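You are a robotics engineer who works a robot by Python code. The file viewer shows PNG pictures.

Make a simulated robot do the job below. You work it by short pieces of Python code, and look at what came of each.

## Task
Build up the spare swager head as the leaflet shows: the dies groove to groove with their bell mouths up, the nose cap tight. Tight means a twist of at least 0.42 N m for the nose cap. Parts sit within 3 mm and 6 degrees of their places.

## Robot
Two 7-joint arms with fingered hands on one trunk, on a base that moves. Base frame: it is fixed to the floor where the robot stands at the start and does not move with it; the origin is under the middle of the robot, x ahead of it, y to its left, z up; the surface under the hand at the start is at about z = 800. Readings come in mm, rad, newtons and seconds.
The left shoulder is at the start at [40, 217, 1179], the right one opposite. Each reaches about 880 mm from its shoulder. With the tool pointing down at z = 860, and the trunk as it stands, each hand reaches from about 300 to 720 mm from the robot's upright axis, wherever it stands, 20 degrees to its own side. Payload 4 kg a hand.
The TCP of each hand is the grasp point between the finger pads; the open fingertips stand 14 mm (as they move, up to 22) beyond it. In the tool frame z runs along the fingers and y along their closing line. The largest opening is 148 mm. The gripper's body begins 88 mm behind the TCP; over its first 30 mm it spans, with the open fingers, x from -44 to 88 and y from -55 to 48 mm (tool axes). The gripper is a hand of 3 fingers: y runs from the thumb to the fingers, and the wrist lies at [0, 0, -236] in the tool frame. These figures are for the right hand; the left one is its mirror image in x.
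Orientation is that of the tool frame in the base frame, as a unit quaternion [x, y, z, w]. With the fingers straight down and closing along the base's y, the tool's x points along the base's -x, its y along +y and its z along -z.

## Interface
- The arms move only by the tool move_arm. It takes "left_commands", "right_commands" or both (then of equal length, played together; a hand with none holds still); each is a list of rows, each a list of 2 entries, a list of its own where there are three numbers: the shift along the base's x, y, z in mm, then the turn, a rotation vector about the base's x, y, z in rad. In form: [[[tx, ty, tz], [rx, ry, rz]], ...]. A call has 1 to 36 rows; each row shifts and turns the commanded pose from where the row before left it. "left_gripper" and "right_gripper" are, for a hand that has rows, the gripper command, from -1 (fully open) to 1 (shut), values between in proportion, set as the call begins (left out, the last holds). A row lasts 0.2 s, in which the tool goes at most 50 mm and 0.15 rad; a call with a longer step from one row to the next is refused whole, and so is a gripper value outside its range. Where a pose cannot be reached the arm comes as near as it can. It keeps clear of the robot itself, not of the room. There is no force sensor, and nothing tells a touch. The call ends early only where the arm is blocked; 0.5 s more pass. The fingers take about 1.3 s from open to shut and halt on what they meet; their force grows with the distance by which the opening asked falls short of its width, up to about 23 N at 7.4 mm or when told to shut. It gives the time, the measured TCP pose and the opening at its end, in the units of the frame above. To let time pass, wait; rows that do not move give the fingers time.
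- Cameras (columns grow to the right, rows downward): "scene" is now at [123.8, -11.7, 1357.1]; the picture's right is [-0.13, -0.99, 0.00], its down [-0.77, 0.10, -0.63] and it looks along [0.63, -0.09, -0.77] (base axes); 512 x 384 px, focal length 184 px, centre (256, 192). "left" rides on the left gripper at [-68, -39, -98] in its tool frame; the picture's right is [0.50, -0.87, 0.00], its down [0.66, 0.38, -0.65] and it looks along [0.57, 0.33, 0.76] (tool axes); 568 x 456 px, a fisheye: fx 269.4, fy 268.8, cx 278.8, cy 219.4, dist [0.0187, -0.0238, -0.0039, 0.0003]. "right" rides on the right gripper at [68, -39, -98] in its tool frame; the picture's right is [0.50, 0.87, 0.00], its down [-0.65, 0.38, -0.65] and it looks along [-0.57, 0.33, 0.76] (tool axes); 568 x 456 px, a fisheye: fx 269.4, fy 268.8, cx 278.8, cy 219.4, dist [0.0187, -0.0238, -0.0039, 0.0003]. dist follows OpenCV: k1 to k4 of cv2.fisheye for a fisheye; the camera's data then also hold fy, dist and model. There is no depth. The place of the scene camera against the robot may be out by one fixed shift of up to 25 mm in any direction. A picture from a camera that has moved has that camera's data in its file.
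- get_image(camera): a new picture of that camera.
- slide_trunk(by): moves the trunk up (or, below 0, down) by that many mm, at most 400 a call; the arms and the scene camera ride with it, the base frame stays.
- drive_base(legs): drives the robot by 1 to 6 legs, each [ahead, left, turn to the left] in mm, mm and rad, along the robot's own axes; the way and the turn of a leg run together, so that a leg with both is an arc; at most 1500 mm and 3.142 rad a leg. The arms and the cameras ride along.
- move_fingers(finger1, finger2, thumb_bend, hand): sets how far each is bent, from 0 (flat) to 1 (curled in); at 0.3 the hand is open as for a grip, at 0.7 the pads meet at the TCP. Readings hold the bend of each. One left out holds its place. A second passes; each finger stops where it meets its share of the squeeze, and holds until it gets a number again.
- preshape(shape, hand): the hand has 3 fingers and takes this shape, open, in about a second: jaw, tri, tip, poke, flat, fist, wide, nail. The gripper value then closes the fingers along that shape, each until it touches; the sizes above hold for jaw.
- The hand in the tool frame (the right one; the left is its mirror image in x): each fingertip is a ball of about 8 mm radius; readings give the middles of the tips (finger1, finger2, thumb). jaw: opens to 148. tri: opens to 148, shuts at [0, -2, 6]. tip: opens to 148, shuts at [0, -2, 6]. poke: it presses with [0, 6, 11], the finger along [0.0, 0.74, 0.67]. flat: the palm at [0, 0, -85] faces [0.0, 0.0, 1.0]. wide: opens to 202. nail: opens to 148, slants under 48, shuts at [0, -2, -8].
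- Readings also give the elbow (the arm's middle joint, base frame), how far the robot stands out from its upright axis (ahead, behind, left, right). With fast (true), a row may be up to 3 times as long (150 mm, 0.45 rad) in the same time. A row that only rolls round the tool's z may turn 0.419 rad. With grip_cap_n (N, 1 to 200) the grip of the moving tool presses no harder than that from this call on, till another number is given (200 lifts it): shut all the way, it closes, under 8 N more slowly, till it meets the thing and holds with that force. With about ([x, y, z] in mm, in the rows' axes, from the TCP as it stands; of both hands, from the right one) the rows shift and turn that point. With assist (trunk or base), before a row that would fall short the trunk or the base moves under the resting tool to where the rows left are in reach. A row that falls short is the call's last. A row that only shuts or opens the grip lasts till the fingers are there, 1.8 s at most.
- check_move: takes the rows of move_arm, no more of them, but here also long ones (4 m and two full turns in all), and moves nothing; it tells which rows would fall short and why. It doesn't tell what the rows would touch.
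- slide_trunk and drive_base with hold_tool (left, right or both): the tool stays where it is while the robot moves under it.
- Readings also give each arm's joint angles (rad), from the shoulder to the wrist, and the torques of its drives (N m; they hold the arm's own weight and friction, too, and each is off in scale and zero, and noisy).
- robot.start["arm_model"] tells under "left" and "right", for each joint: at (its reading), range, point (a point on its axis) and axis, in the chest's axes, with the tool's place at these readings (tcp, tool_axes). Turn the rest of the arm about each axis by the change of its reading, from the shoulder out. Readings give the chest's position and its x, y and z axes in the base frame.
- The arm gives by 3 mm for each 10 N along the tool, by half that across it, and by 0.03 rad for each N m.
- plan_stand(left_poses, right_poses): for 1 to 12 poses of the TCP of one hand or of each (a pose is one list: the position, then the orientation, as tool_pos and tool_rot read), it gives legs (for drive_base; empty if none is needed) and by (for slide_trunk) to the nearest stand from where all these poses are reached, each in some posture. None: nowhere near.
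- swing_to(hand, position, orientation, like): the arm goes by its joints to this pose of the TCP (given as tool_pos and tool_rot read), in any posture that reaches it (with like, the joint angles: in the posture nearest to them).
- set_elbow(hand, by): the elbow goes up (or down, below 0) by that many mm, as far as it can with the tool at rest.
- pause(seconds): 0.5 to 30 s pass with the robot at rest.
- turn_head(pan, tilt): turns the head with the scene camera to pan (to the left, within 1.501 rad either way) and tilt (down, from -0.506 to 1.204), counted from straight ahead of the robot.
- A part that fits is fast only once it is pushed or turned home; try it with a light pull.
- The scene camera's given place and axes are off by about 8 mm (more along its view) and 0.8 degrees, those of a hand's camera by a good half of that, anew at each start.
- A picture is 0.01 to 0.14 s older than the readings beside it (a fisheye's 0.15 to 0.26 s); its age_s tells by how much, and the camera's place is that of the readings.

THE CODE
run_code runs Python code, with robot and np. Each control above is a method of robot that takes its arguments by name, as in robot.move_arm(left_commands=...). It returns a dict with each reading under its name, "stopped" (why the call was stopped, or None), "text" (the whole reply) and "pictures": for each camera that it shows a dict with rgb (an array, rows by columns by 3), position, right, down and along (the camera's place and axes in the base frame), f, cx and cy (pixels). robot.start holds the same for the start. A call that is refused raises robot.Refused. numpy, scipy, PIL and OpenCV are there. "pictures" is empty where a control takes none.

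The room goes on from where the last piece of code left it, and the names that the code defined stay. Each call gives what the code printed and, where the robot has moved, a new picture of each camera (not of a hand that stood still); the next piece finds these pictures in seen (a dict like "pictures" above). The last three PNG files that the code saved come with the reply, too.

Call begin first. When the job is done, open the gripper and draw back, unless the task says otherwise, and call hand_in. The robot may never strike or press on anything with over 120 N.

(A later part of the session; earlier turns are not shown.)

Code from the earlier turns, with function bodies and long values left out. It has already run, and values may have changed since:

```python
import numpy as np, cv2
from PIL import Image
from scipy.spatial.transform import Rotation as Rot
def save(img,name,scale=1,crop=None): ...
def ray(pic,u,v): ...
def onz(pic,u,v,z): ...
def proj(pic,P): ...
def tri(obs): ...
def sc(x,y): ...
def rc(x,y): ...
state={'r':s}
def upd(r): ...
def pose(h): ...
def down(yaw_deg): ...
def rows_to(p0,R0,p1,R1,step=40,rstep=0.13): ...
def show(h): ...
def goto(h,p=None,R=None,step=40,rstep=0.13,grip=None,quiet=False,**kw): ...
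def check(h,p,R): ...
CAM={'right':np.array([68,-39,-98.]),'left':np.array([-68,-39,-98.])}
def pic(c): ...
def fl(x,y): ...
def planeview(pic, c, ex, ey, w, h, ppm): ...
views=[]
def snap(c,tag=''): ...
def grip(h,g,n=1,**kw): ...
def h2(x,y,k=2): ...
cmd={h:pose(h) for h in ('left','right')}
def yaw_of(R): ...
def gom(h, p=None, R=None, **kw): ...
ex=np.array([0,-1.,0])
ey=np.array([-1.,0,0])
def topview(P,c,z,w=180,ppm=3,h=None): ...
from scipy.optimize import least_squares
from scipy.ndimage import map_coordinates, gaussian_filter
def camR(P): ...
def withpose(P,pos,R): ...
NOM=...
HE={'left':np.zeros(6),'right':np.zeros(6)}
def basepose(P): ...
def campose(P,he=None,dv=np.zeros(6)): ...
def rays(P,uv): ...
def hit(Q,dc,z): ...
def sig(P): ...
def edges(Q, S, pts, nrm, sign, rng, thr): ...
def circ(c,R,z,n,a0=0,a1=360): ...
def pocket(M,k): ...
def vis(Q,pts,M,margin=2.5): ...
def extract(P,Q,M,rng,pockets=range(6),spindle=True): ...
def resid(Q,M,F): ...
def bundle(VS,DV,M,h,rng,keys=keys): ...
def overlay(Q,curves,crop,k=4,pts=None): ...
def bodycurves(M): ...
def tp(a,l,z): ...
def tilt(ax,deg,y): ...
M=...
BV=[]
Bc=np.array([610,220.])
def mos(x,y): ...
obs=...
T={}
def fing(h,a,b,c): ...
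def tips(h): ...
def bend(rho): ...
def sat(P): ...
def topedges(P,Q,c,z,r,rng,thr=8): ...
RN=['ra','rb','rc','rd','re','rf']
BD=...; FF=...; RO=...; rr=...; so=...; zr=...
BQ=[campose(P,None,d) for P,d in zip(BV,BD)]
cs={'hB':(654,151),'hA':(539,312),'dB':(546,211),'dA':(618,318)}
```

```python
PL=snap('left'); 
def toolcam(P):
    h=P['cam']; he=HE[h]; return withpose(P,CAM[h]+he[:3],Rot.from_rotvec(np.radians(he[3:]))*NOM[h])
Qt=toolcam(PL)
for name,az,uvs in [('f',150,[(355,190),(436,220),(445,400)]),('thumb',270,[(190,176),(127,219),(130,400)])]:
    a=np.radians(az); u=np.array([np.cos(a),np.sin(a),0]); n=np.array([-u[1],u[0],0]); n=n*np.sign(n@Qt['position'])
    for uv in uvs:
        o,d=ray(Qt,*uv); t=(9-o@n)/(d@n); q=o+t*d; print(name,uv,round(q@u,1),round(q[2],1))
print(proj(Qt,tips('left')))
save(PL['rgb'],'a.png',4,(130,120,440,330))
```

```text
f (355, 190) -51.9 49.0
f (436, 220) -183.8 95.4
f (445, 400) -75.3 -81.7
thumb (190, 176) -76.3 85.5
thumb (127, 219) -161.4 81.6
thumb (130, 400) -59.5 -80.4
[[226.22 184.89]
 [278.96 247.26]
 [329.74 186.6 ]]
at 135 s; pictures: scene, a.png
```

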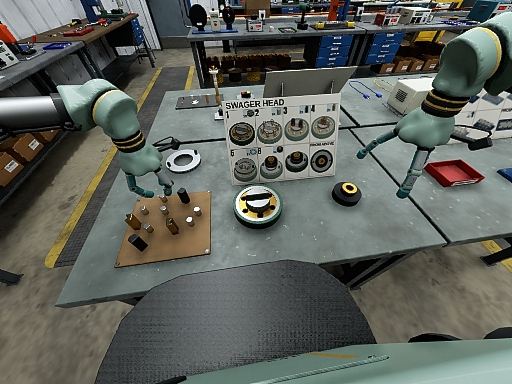

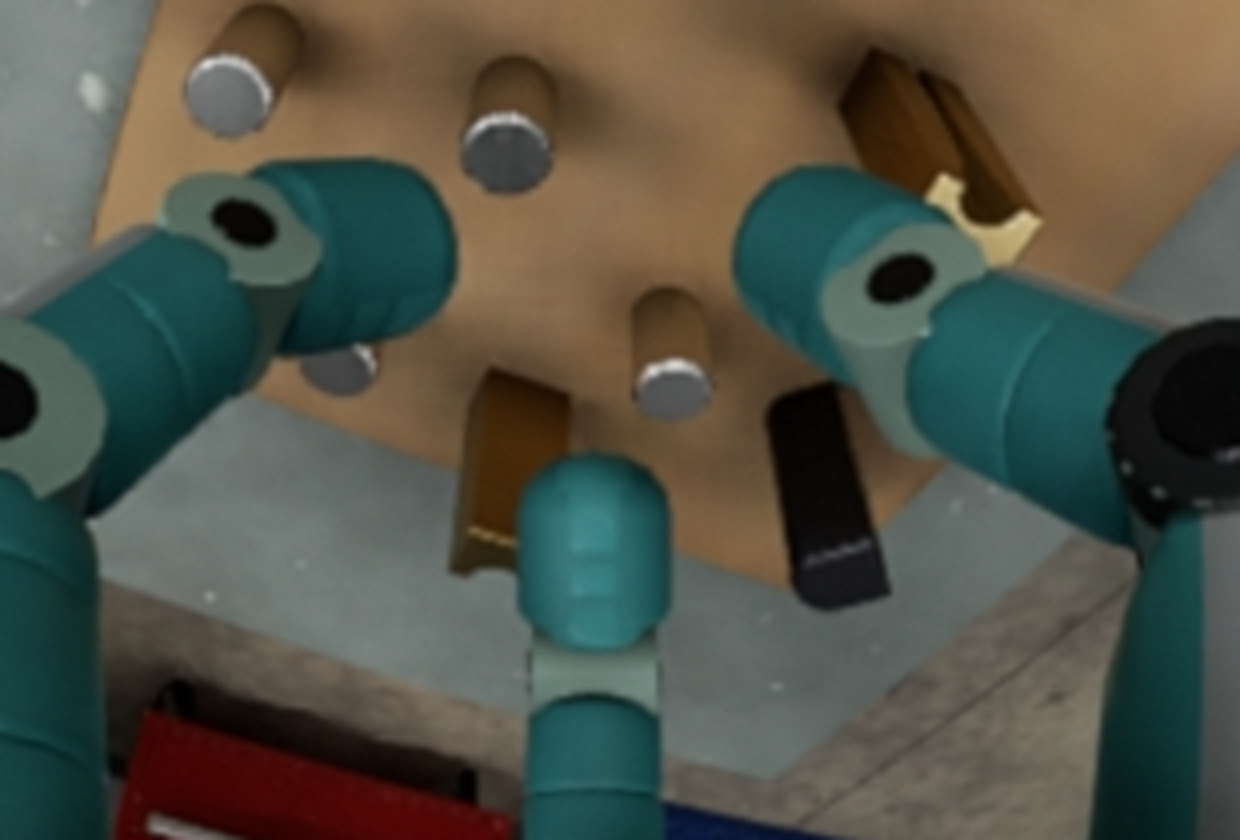

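```python
for name,az,uvs in [('thumb',270,[(355,190),(436,220),(445,400)]),('f',150,[(190,176),(127,219),(130,400)])]:
    a=np.radians(az); u=np.array([np.cos(a),np.sin(a),0]); n=np.array([-u[1],u[0],0]); n=n*np.sign(n@Qt['position'])
    for uv in uvs:
        o,d=ray(Qt,*uv); t=(9.5-o@n)/(d@n); q=o+t*d; print(name,uv,round(q@u,1),round(q[2],1))
OBS={n:(RO[n],9.2,837.7) for n in RN}
OBS.update({'hB':(np.array([654,151.]),16,866.5),'hA':(np.array([539,312.]),16,866.5),'dB':(np.array([546.3,210.9]),14.5,866.5),'dA':(np.array([618.3,318.]),14.5,866.5)})
def fingerpts(tcp,yaw,rhos,h='left'):
    R=down(yaw); out=[]
    for az,rho in zip((150,30,270) if h=='left' else (30,150,270),rhos):
        u=np.array([np.cos(np.radians(az)),np.sin(np.radians(az)),0])
        ch=np.array([[rho,6],[rho+13,-11],[rho+32,-36],[45,-85]],float)
        for a,b in zip(ch[:-1],ch[1:]):
            for f_ in np.linspace(0,1,8): q=a+(b-a)*f_; out.append(tcp+R.apply(q[0]*u+[0,0,q[1]]))
    return np.array(out)
def clear(name,tcp,yaw,rhos):
    F=fingerpts(np.asarray(tcp,float),yaw,rhos); best=99
    for n,(c,r,zt) in OBS.items():
        if n==name: continue
        dh=np.maximum(np.hypot(*(F[:,:2]-c).T)-r,0); dz=np.maximum(F[:,2]-zt,0)
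        best=min(best,np.hypot(dh,dz).min()-10.5)
    return best
OFF=6.5
def rtcp(c,yaw,z): return np.array([*c,z])-down(yaw).apply([0,OFF,0])
for n in RN:
    print(n,[(y,int(clear(n,rtcp(RO[n],y,838),y,(27,27,18)))) for y in range(0,120,15)])
```

```text
thumb (355, 190) 36.1 -15.4
thumb (436, 220) 55.0 -42.1
thumb (445, 400) 41.9 -87.0
f (190, 176) 42.6 -11.6
f (127, 219) 53.8 -41.7
f (130, 400) 38.7 -85.9
ra [(0, 8), (15, 5), (30, 7), (45, 13), (60, 14), (75, 3), (90, 0), (105, 6)]
rb [(0, -10), (15, -3), (30, 9), (45, 20), (60, 20), (75, 15), (90, 5), (105, -7)]
rc [(0, 4), (15, 0), (30, 3), (45, 9), (60, 11), (75, 6), (90, 5), (105, 9)]
rd [(0, -10), (15, -10), (30, -10), (45, -7), (60, 2), (75, 5), (90, 3), (105, -8)]
re [(0, 1), (15, 9), (30, 17), (45, 22), (60, 15), (75, 7), (90, 0), (105, -5)]
rf [(0, 9), (15, 1), (30, -4), (45, -6), (60, -10), (75, -10), (90, -5), (105, 5)]
at 135 s; pictures: none, as the robot has not moved
```

```python
def frho(h,a,b,c): return fing(h,bend(a),bend(b),bend(c))
def nudge(h,d,rv=(0,0,0),n=1,**kw):
    d=np.asarray(d,float); rv=np.asarray(rv,float)
    r=upd(robot.move_arm(**{h+'_commands':[[(d/n).tolist(),(rv/n).tolist()]]*n},**kw))
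    cmd[h]=(cmd[h][0]+d,Rot.from_rotvec(rv)*cmd[h][1])
    if r['stopped']: print('STOPPED',r['stopped'])
    return r
def fitcirc(P,Q,c,z,r,rngs=(4,2,1.5),thr=8):
    c=np.array(c,float)
    for rng in rngs:
        U=topedges(P,Q,c,z,r,rng,thr)
        if len(U)<8: return None,len(U),9
        X=hit(Q,rays(P,U),z)
        so=least_squares(lambda x:np.linalg.norm(X-x,axis=1)-r,c,loss='cauchy',f_scale=0.4); c=so.x
    return c,len(U),np.median(abs(so.fun))
def seeroller(n,yaw,name='a.png'):
    P=snap('left'); Q=campose(P); c,k,med=fitcirc(P,Q,RO[n],zr,rr); p,R=P['bp']
    err=rtcp(c,yaw,0)[:2]-p[:2]
    print('tcp',p,'roller',c,'vs survey',c-RO[n],k,round(med,2),'to go',err,'rot err',np.degrees((R*down(yaw).inv()).as_rotvec()))
    if name: Image.fromarray(overlay(Q,[circ(c,rr,z,30)[0] for z in (zr,806.5)],(180,110,380,300),4)).save(name)
    return err,p,P
frho('left',27,27,19)
gom('left',rtcp(RO['re'],45,930),down(45))
gom('left',rtcp(RO['re'],45,862),down(45),step=25)
err,p,P=seeroller('re',45)
nudge('left',[*err,0])
err,p,P=seeroller('re',45)
```

```text
left t 138.8 pos [582.5 120.3 930.6] cmd-err [ 0.8  -2.28  0.6 ] rot-err deg [ 0.13 -0.32 -0.18] w 26.8 stopped None
left t 140.0 pos [580.4 122.1 862.2] cmd-err [-1.3  -0.48  0.2 ] rot-err deg [-0.04  0.11  0.18] w 26.5 stopped None
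Traceback (most recent call last):
  File "code25", line 26, in <module>
    err,p,P=seeroller('re',45)
            ~~~~~~~~~^^^^^^^^^
  File "code25", line 19, in seeroller
    err=rtcp(c,yaw,0)[:2]-p[:2]
        ~~~~^^^^^^^^^
  File "code24", line 24, in rtcp
    def rtcp(c,yaw,z): return np.array([*c,z])-down(yaw).apply([0,OFF,0])
                                       ^^^^^^
TypeError: Value after * must be an iterable, not NoneType
at 141 s; pictures: scene, left
```

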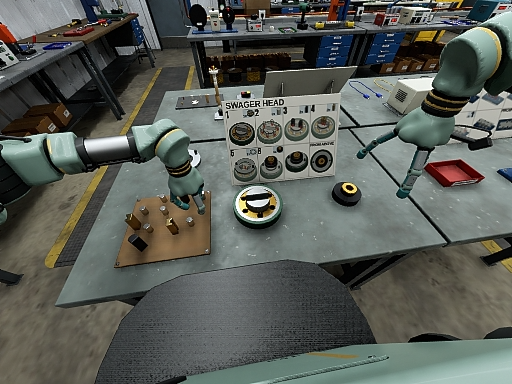

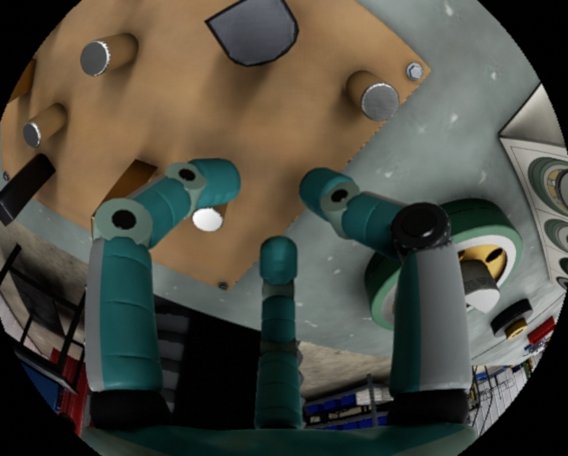

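```python
P=views[-1]; Q=campose(P); print(P['bp'][0],P['position'],P['age_s'],state['r']['left_tool_rot'])
P=snap('left'); Q=campose(P)
Image.fromarray(overlay(Q,[circ(RO[n],rr,z,30)[0] for n in RN for z in (zr,806.5)]+[circ(cs['hB'],12,866.5,30)[0]],(0,0,568,456),2)).save('a.png')
print(onz(Q,379,102,zr),onz(Q,208,219,zr),onz(Q,414,71,807))
Sx=pic('scene'); save(Sx['rgb'],'b.png',6,(100,150,300,280))
```

```text
[579.52 122.48 861.67] [654.6 143.6 959. ] 0.213 [-0.384, 0.923, 0.0, -0.001]
[637.46  92.26 837.67] [547.3  156.41 837.67] [658.5   66.44 807.  ]
at 141 s; pictures: scene, a.png, b.png
```

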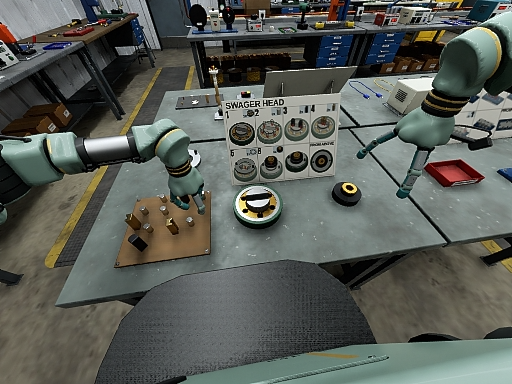

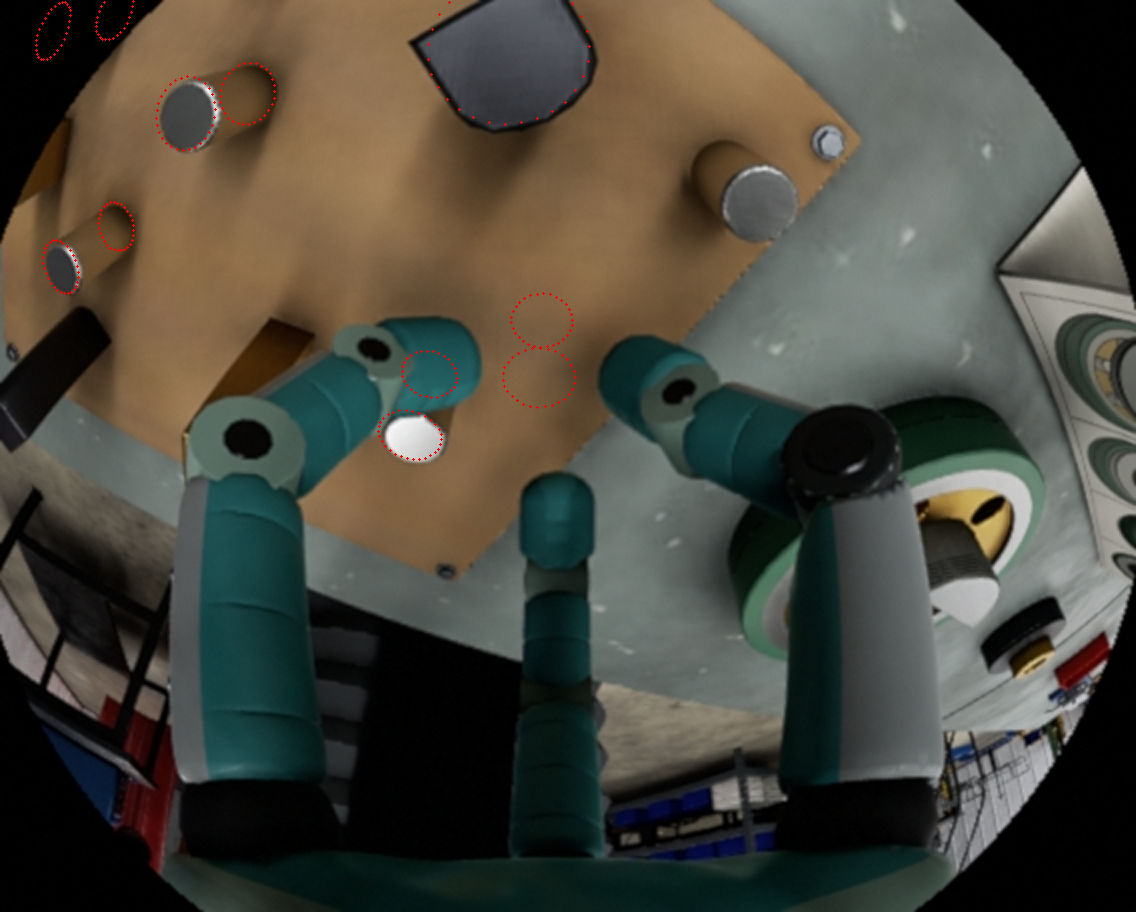

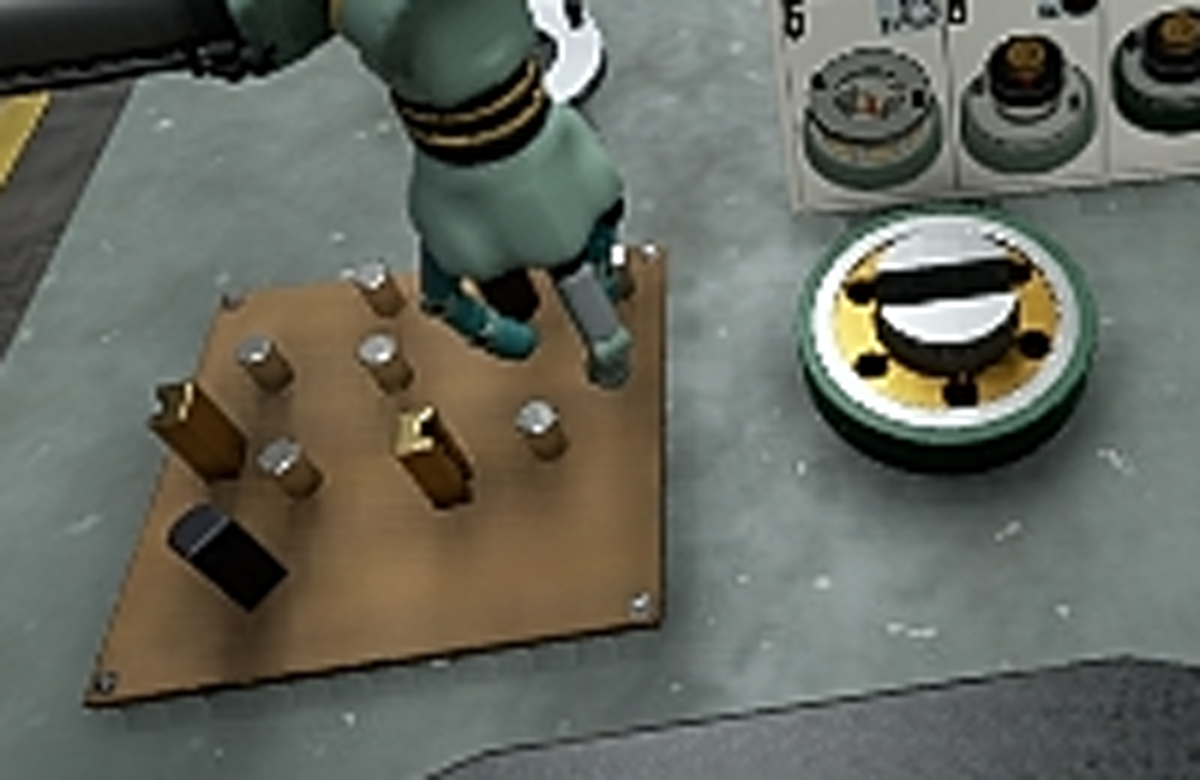

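```python
c,k,med=fitcirc(P,Q,[637.5,92.3],zr,rr); print(c,k,med)
RO['re']=c; OBS['re']=(c,9.2,837.7)
print([(y,int(clear('re',rtcp(RO['re'],y,838),y,(27,27,18)))) for y in range(0,135,15)])
gom('left',[580,122,915],down(45),step=20)
gom('left',rtcp(RO['re'],105,915),down(105))
P=snap('left'); Q=campose(P)
Image.fromarray(overlay(Q,[circ(RO[n],rr,z,30)[0] for n in RN for z in (zr,806.5)]+[circ(cs['hB'],12,866.5,30)[0]],(0,0,568,456),2)).save('a.png')
```

```text
[637.84  92.05] 35 0.04508287049054793
[(0, 22), (15, 9), (30, -3), (45, -10), (60, -10), (75, -1), (90, 11), (105, 20), (120, 16)]
left t 142.3 pos [578.7 122.6 912.9] cmd-err [-1.3  0.6 -2.1] rot-err deg [-0.15  0.06  0.03] w 26.5 stopped None
left t 144.7 pos [646.3  94.5 915.9] cmd-err [2.18 0.77 0.9 ] rot-err deg [-0.   -0.    0.02] w 26.5 stopped None
at 145 s; pictures: scene, left, a.png
```

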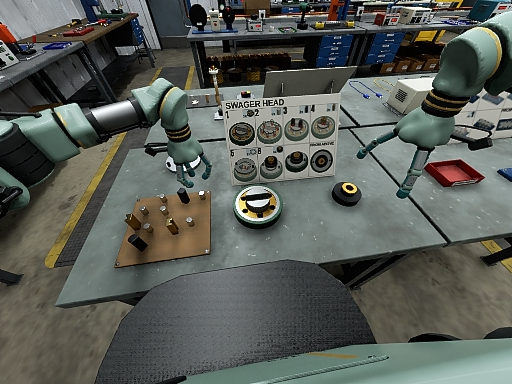

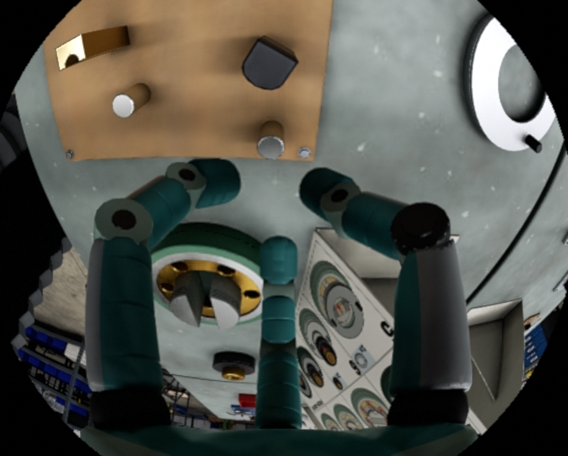

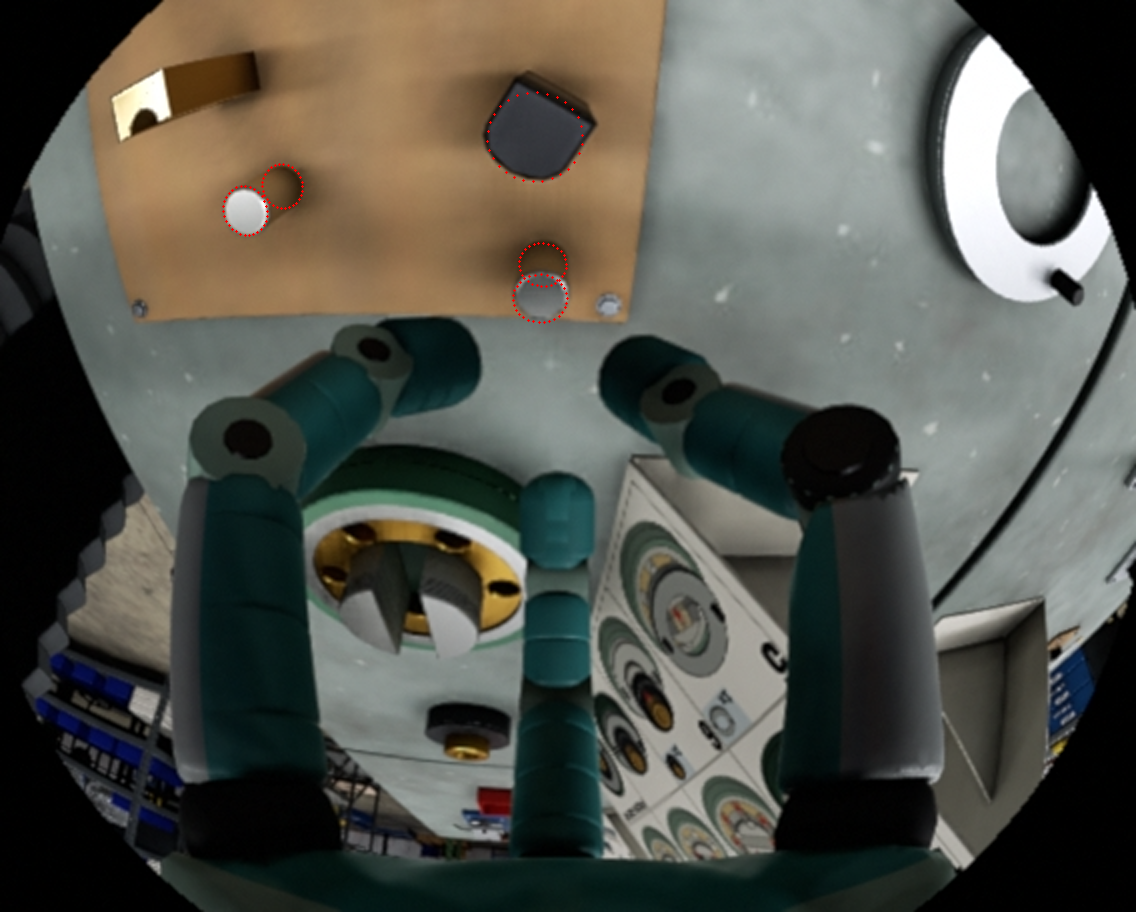

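```python
gom('left',rtcp(RO['re'],105,865),down(105),step=12)
err,p,P=seeroller('re',105)
nudge('left',[*err,0])
err,p,P=seeroller('re',105)
nudge('left',[*err,850-p[2]],n=2)
err,p,P=seeroller('re',105)
```

```text
left t 146.9 pos [642.9  93.  865.7] cmd-err [-1.22 -0.73  0.7 ] rot-err deg [ 0.02 -0.16 -0.05] w 26.5 stopped None
tcp [644.54  92.6  864.86] roller [637.93  93.06] vs survey [0.09 1.01] 25 0.06 to go [-0.33  2.14] rot err [-0.04 -0.12 -0.12]
tcp [644.2   95.02 864.14] roller [638.23  92.94] vs survey [0.39 0.89] 25 0.05 to go [ 0.31 -0.4 ] rot err [-0.   -0.09 -0.07]
tcp [644.28  93.54 850.97] roller [638.08  91.97] vs survey [ 0.24 -0.08] 22 0.05 to go [0.08 0.11] rot err [-0.05 -0.06 -0.12]
at 150 s; pictures: scene, left, a.png
```

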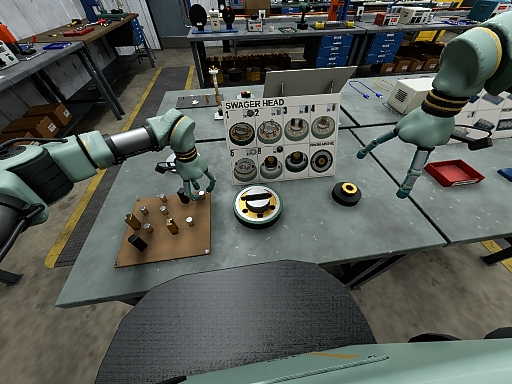

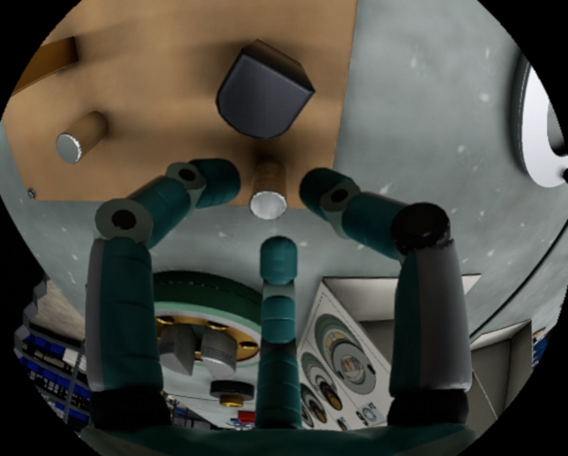

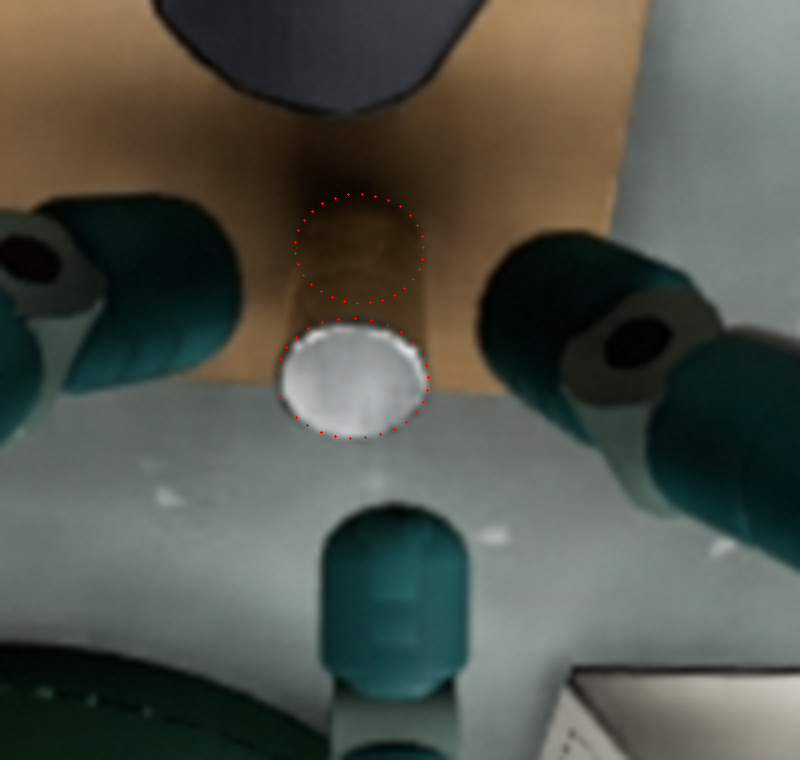

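```python
def edges_rgb(P,Q,pts,nrm,rng,thr):
    t=np.arange(-rng,rng+1e-6,0.15)
    X=pts[:,None,:]+t[None,:,None]*nrm[:,None,:]; uv=proj(Q,X); g=0
    for ch in range(3):
        v=map_coordinates(P['rgb'][...,ch].astype(float),[uv[...,1],uv[...,0]],order=1,mode='nearest')
        v=gaussian_filter(v,(0,2.0),mode='nearest'); g=g+(np.gradient(v,axis=1)/0.15)**2
    g=np.sqrt(g/3); i=g.argmax(1); n=np.arange(len(i)); ok=(i>1)&(i<len(t)-2)&(g[n,i]>thr)
    U=proj(Q,pts+t[i][:,None]*nrm); ok&=(U[:,0]>2)&(U[:,0]<565)&(U[:,1]>2)&(U[:,1]<453)
    return U[ok],ok
def fitcirc(P,Q,c,z,r=8.9,rngs=(3,1.5,1.2),thr=8,free=True):
    x=np.array([*c,r],float)
    for rng in rngs:
        p,n=circ(x[:2],x[2],z,48); U,_=edges_rgb(P,Q,p,n,rng,thr)
        if len(U)<8: return None,len(U),9
        X=hit(Q,rays(P,U),z)
        so=least_squares(lambda x:np.r_[np.linalg.norm(X-x[:2],axis=1)-x[2],(x[2]-r)*1.0],x,loss='cauchy',f_scale=0.3); x=so.x
    fitcirc.r=x[2]
    return x[:2],len(U),np.median(abs(so.fun))
rr=9.0
err,p,P=seeroller('re',105); print(fitcirc.r)
nudge('left',[*err,838-p[2]],n=2)
err,p,P=seeroller('re',105); print(fitcirc.r)
if np.hypot(*err)>0.4:
    nudge('left',[*err,0])
frho('left',21.5,21.5,13)
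err,p,P=seeroller('re',105); print(fitcirc.r,tips('left'))
```

```text
tcp [644.34  93.64 851.02] roller [638.05  91.66] vs survey [ 0.21 -0.38] 48 0.13 to go [-0.01 -0.3 ] rot err [-0.05 -0.06 -0.12]
8.89856270836081
tcp [644.19  95.24 837.28] roller [637.68  93.82] vs survey [-0.16  1.77] 48 0.15 to go [-0.23  0.26] rot err [ 0.01 -0.09 -0.07]
8.983012268054402
tcp [644.25  95.33 837.38] roller [637.71  93.68] vs survey [-0.13  1.64] 48 0.15 to go [-0.26  0.03] rot err [ 0.01 -0.09 -0.06]
8.93363766087616 [[-19.8  12.1   5.9]
 [ 20.4  11.3   5.9]
 [ -0.1 -13.    6.6]]
at 153 s; pictures: scene, left, a.png
```

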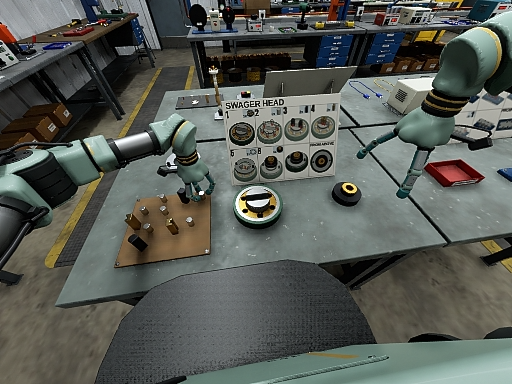

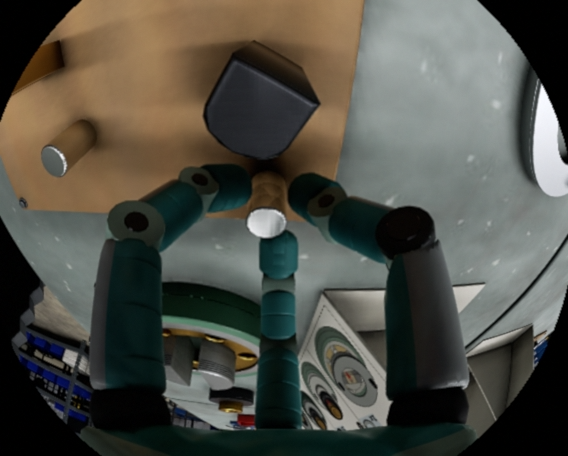

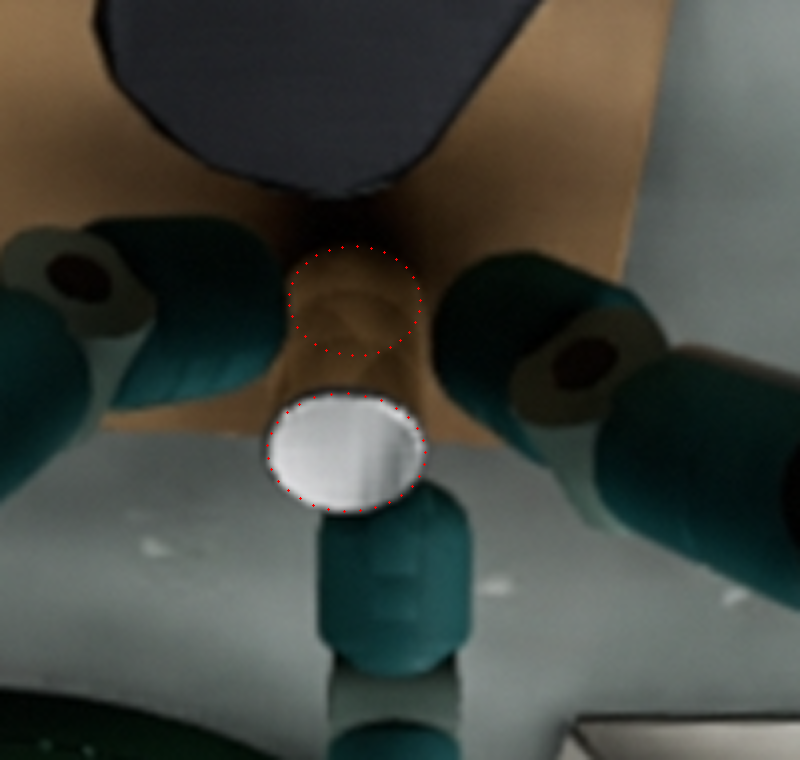

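```python
frho('left',17,17,9)
err,p,P=seeroller('re',105); print(fitcirc.r,tips('left'),state['r']['left_bend'],state['r']['left_gripper_width'])
print(state['r']['text'][:700])
```

```text
tcp [644.19  95.34 837.12] roller [638.78  93.31] vs survey [0.94 1.26] 48 0.14 to go [ 0.86 -0.35] rot err [ 0.02 -0.09 -0.07]
8.987834985421454 [[-14.2   8.8   6. ]
 [ 15.1   7.5   6.1]
 [ -0.2  -9.7   6.4]] [0.65, 0.65, 0.68] 8.7
t: 154.7
left_tool_pos: [644.4, 94.9, 837.6]
left_tool_rot: [0.793, -0.609, 0.0, -0.001]
left_gripper_width: 8.7
left_shape: fingers
left_bend: [0.65, 0.65, 0.68]
left_fingertips: [[-14.2, 8.8, 6.0], [15.1, 7.5, 6.1], [-0.2, -9.7, 6.4]]
left_joint angles: [1.388, 0.398, -1.592, 1.36, -2.255, 1.735, 1.021]
left_joint torques: [20.48, 0.86, 6.05, 1.05, 0.02, -0.07, -0.04]
left_elbow: [538.9, 354.5, 1113.0]
right_tool_pos: [329.6, -360.1, 1021.0]
right_tool_rot: [0.087, 0.996, 0.0, -0.002]
right_gripper_width: 147.9
right_shape: jaw
right_bend: [0.3, 0.3, 0.3]
right_fingertips: [[71.1, 40.9, 6.6], [-70.6, 40.4, 6.4], [-0.2, -81.9, 5.7]]
right_joint angles: [1.799, 1.272, -1.592, 1.93, -2.187, 2
at 155 s; pictures: scene, left, a.png
```

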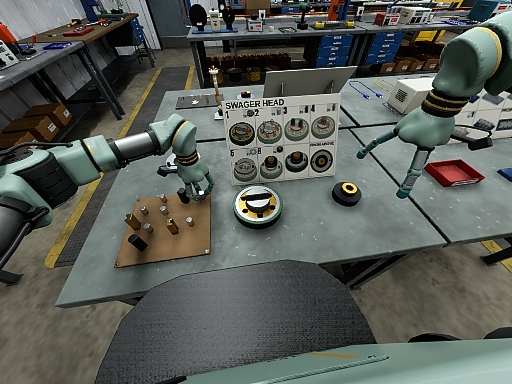

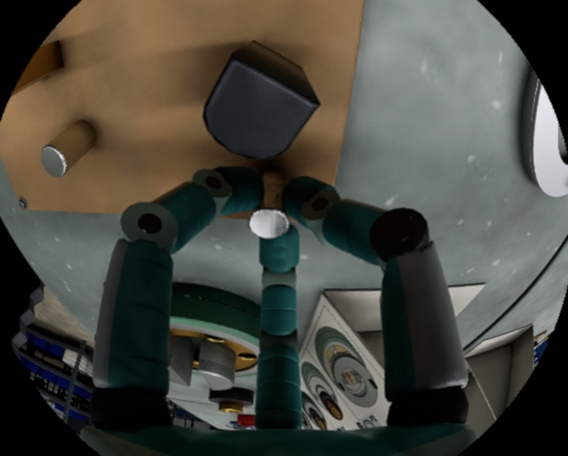

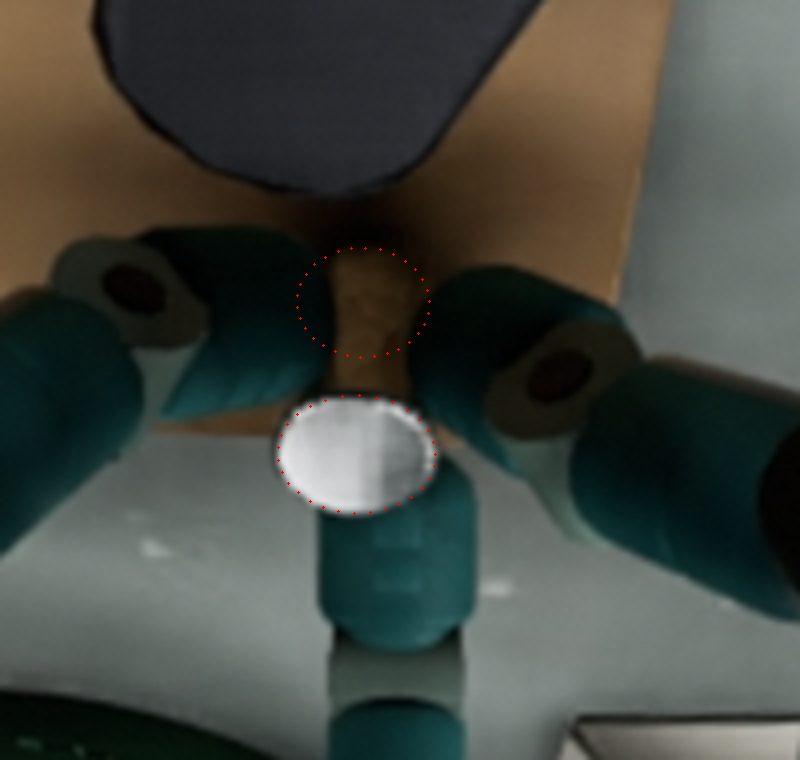

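```python
def inhand_roller(P,zt,c0=(0,5.5),name='a.png'):
    Qt=toolcam(P)
    # tool frame: z down; top face at z=zt
    x=np.array([*c0,9.0],float)
    c,k,med=fitcirc(P,Qt,c0,zt,9.0)
    if name: Image.fromarray(overlay(Qt,[circ(c,9,z,30)[0] for z in (zt,zt+31)],(210,140,330,260),7)).save(name)
    return c,fitcirc.r,med
print(inhand_roller(P,-0.4,name=None))
nudge('left',[0,0,15],n=3)
P=snap('left'); print(inhand_roller(P,-0.4),tips('left'))
```

```text
(array([0.7 , 5.85]), np.float64(8.997162165440983), np.float64(0.14356970232794275))
(array([0.72, 5.88]), np.float64(8.955717387495644), np.float64(0.13720659140122216)) [[-14.2   8.8   6. ]
 [ 15.1   7.5   6.1]
 [ -0.2  -9.7   6.4]]
at 156 s; pictures: scene, left, a.png
```

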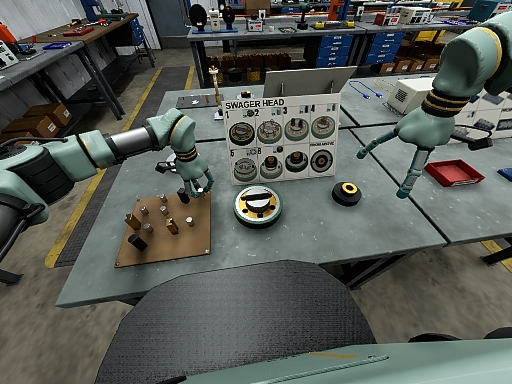

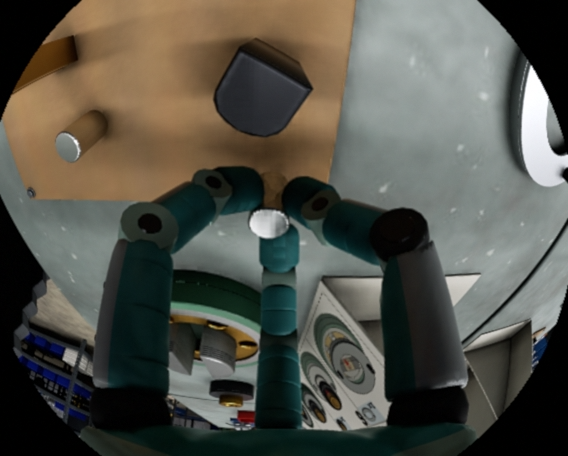

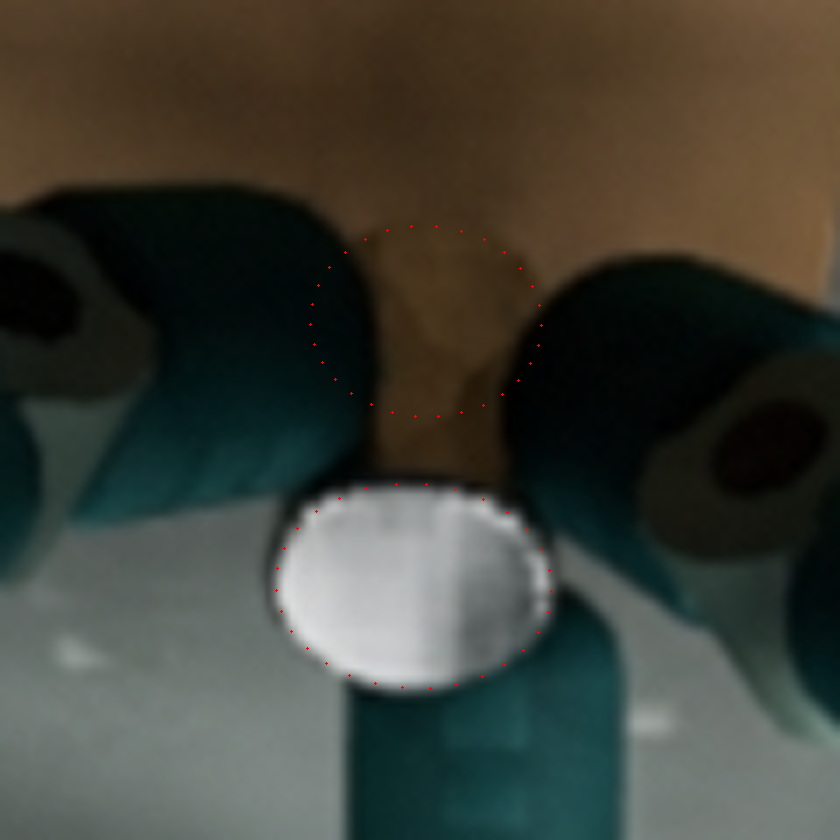

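```python
ZT=-0.4; RC=np.array([0.72,5.88])
nudge('left',[0,0,70],n=4)
def obspose(az,el,dist,roll,target,up_off=24):
    # camera sits at azimuth az (seen from the target), elevation el; roll: 0 = hand above the line of sight
    a,e_=np.radians([az,el]); u=np.array([np.cos(a)*np.cos(e_),np.sin(a)*np.cos(e_),np.sin(e_)])
    cp=np.asarray(target,float)+dist*u; los=-u
    up=np.array([0,0,1.])-los[2]*los; up/=np.linalg.norm(up)
    dn=Rot.from_rotvec(np.radians(roll)*los).apply(up)
    o=np.radians(up_off); al=np.cos(o)*los+np.sin(o)*dn; d2=-np.sin(o)*los+np.cos(o)*dn
    Rc=Rot.from_matrix(np.array([np.cross(d2,al),d2,al]).T); R=Rc*NOM['right'].inv()
    return cp-R.apply(CAM['right']),R
tg=np.array([M['cx'],M['cy'],845])
for az in (-115,-140):
  for roll in (0,-45,-80):
    p,R=obspose(az,22,250,roll,tg)
    r=robot.check_move(right_commands=rows_to(*pose('right'),p,R,100,0.3))
    print(az,roll,p,'dist to axis',np.hypot(*(p-tg)[:2]).round(),'wrist',p+R.apply([0,0,-236]),r['text'][:160].replace('\n',' | '))
```

```text
-115 0 [ 468.57 -164.11  938.55] dist to axis 106.0 wrist [ 390.73 -331.03 1086.11] every row is in reach | right fingertips at the last pose, as now bent (base frame): [[395.0, -153.0, 902.0], [492.0, -114.0, 998.0], [524.0, -213.0, 902.0]]
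-115 -45 [ 436.29 -154.67  925.96] dist to axis 116.0 wrist [ 311.84 -308.07 1055.1 ] every row is in reach | right fingertips at the last pose, as now bent (base frame): [[402.0, -177.0, 854.0], [407.0, -88.0, 965.0], [509.0, -186.0, 947.0]]
-115 -80 [ 420.42 -157.59  902.81] dist to axis 129.0 wrist [ 273.18 -315.31  998.41] every row is in reach | right fingertips at the last pose, as now bent (base frame): [[431.0, -201.0, 833.0], [365.0, -97.0, 903.0], [476.0, -164.0, 962.0]]
-140 0 [ 432.   -136.17  938.55] dist to axis 106.0 wrist [ 290.91 -254.56 1086.11] every row is in reach | right fingertips at the last pose, as now bent (base frame): [[370.0, -95.0, 902.0], [474.0, -100.0, 998.0], [461.0, -204.0, 902.0]]
-140 -45 [ 406.74 -113.98  925.96] dist to axis 116.0 wrist [ 229.12 -200.41 1055.1 ] right hand would fall short: row 4, 5 (row 4: joint 4 at its end (1 is at the shoulder); short by 34.0 mm and 0.175 rad; the last pose is in reach with the trun
-140 -80 [ 391.12 -109.92  902.81] dist to axis 129.0 wrist [ 191.02 -190.63  998.41] right hand would fall short: row 4, 5, 6, 7 (row 4: joint 4 at its end (1 is at the shoulder); short by 39.0 mm and 0.262 rad; another posture of the arm reache
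at 158 s; pictures: scene, left
```

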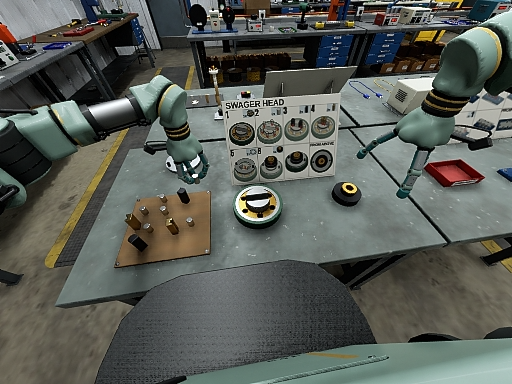

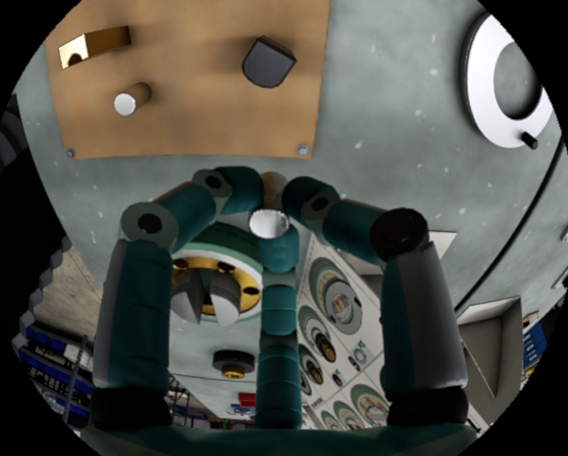

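```python
grip('right',0.85)
pO,RO_=obspose(-120,22,310,0,tg,28); print(pO,np.hypot(*(pO-tg)[:2]))
gom('right',pO+[0,0,40],RO_)
gom('right',pO,RO_)
PR=snap('right')
def rtarget(k,z,rc=None):
    y=yawk(k); rc=RC if rc is None else rc
    return np.array([*pocket(M,k),z])-down(y).apply([rc[0],rc[1],0])
def yawk(k):
    y=M['phi']+90+60*k
    return y-360 if y>205 else y
print([yawk(k) for k in range(6)])
gom('left',[600,60,925],down(70))
gom('left',rtarget(5,925),down(yawk(5)))
P=snap('left');PR=snap('right')
print(inhand_roller(P,ZT,name=None))
Image.fromarray(overlay(campose(P),bodycurves(M),(130,40,430,300),4)).save('a.png')
Image.fromarray(overlay(campose(PR),bodycurves(M),(170,0,390,190),5)).save('b.png')
```

```text
[ 432.37 -208.28  969.78] 162.23123524718417
right t 164.6 pos [ 432.  -209.5 1008.4] cmd-err [-0.37 -1.22 -1.38] rot-err deg [-0.01  0.25 -0.22] w 11.0 stopped None
right t 165.4 pos [ 431.5 -208.4  969.7] cmd-err [-0.87 -0.12 -0.08] rot-err deg [ 0.42 -0.28  0.41] w 11.0 stopped None
[np.float64(71.95083917728526), np.float64(131.95083917728527), np.float64(191.95083917728527), np.float64(-108.04916082271473), np.float64(-48.049160822714725), np.float64(11.950839177285275)]
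left t 167.4 pos [597.6  58.9 922.7] cmd-err [-2.4 -1.1 -2.3] rot-err deg [ 0.    0.   -0.04] w 8.7 stopped None
left t 169.6 pos [ 528.3 -125.   928.2] cmd-err [ 2.17 -0.16  3.2 ] rot-err deg [-0.14  0.22 -0.02] w 8.7 stopped None
(array([0.56, 5.87]), np.float64(8.96876621011613), np.float64(0.17089449168709514))
at 171 s; pictures: scene, right, left, a.png, b.png
```

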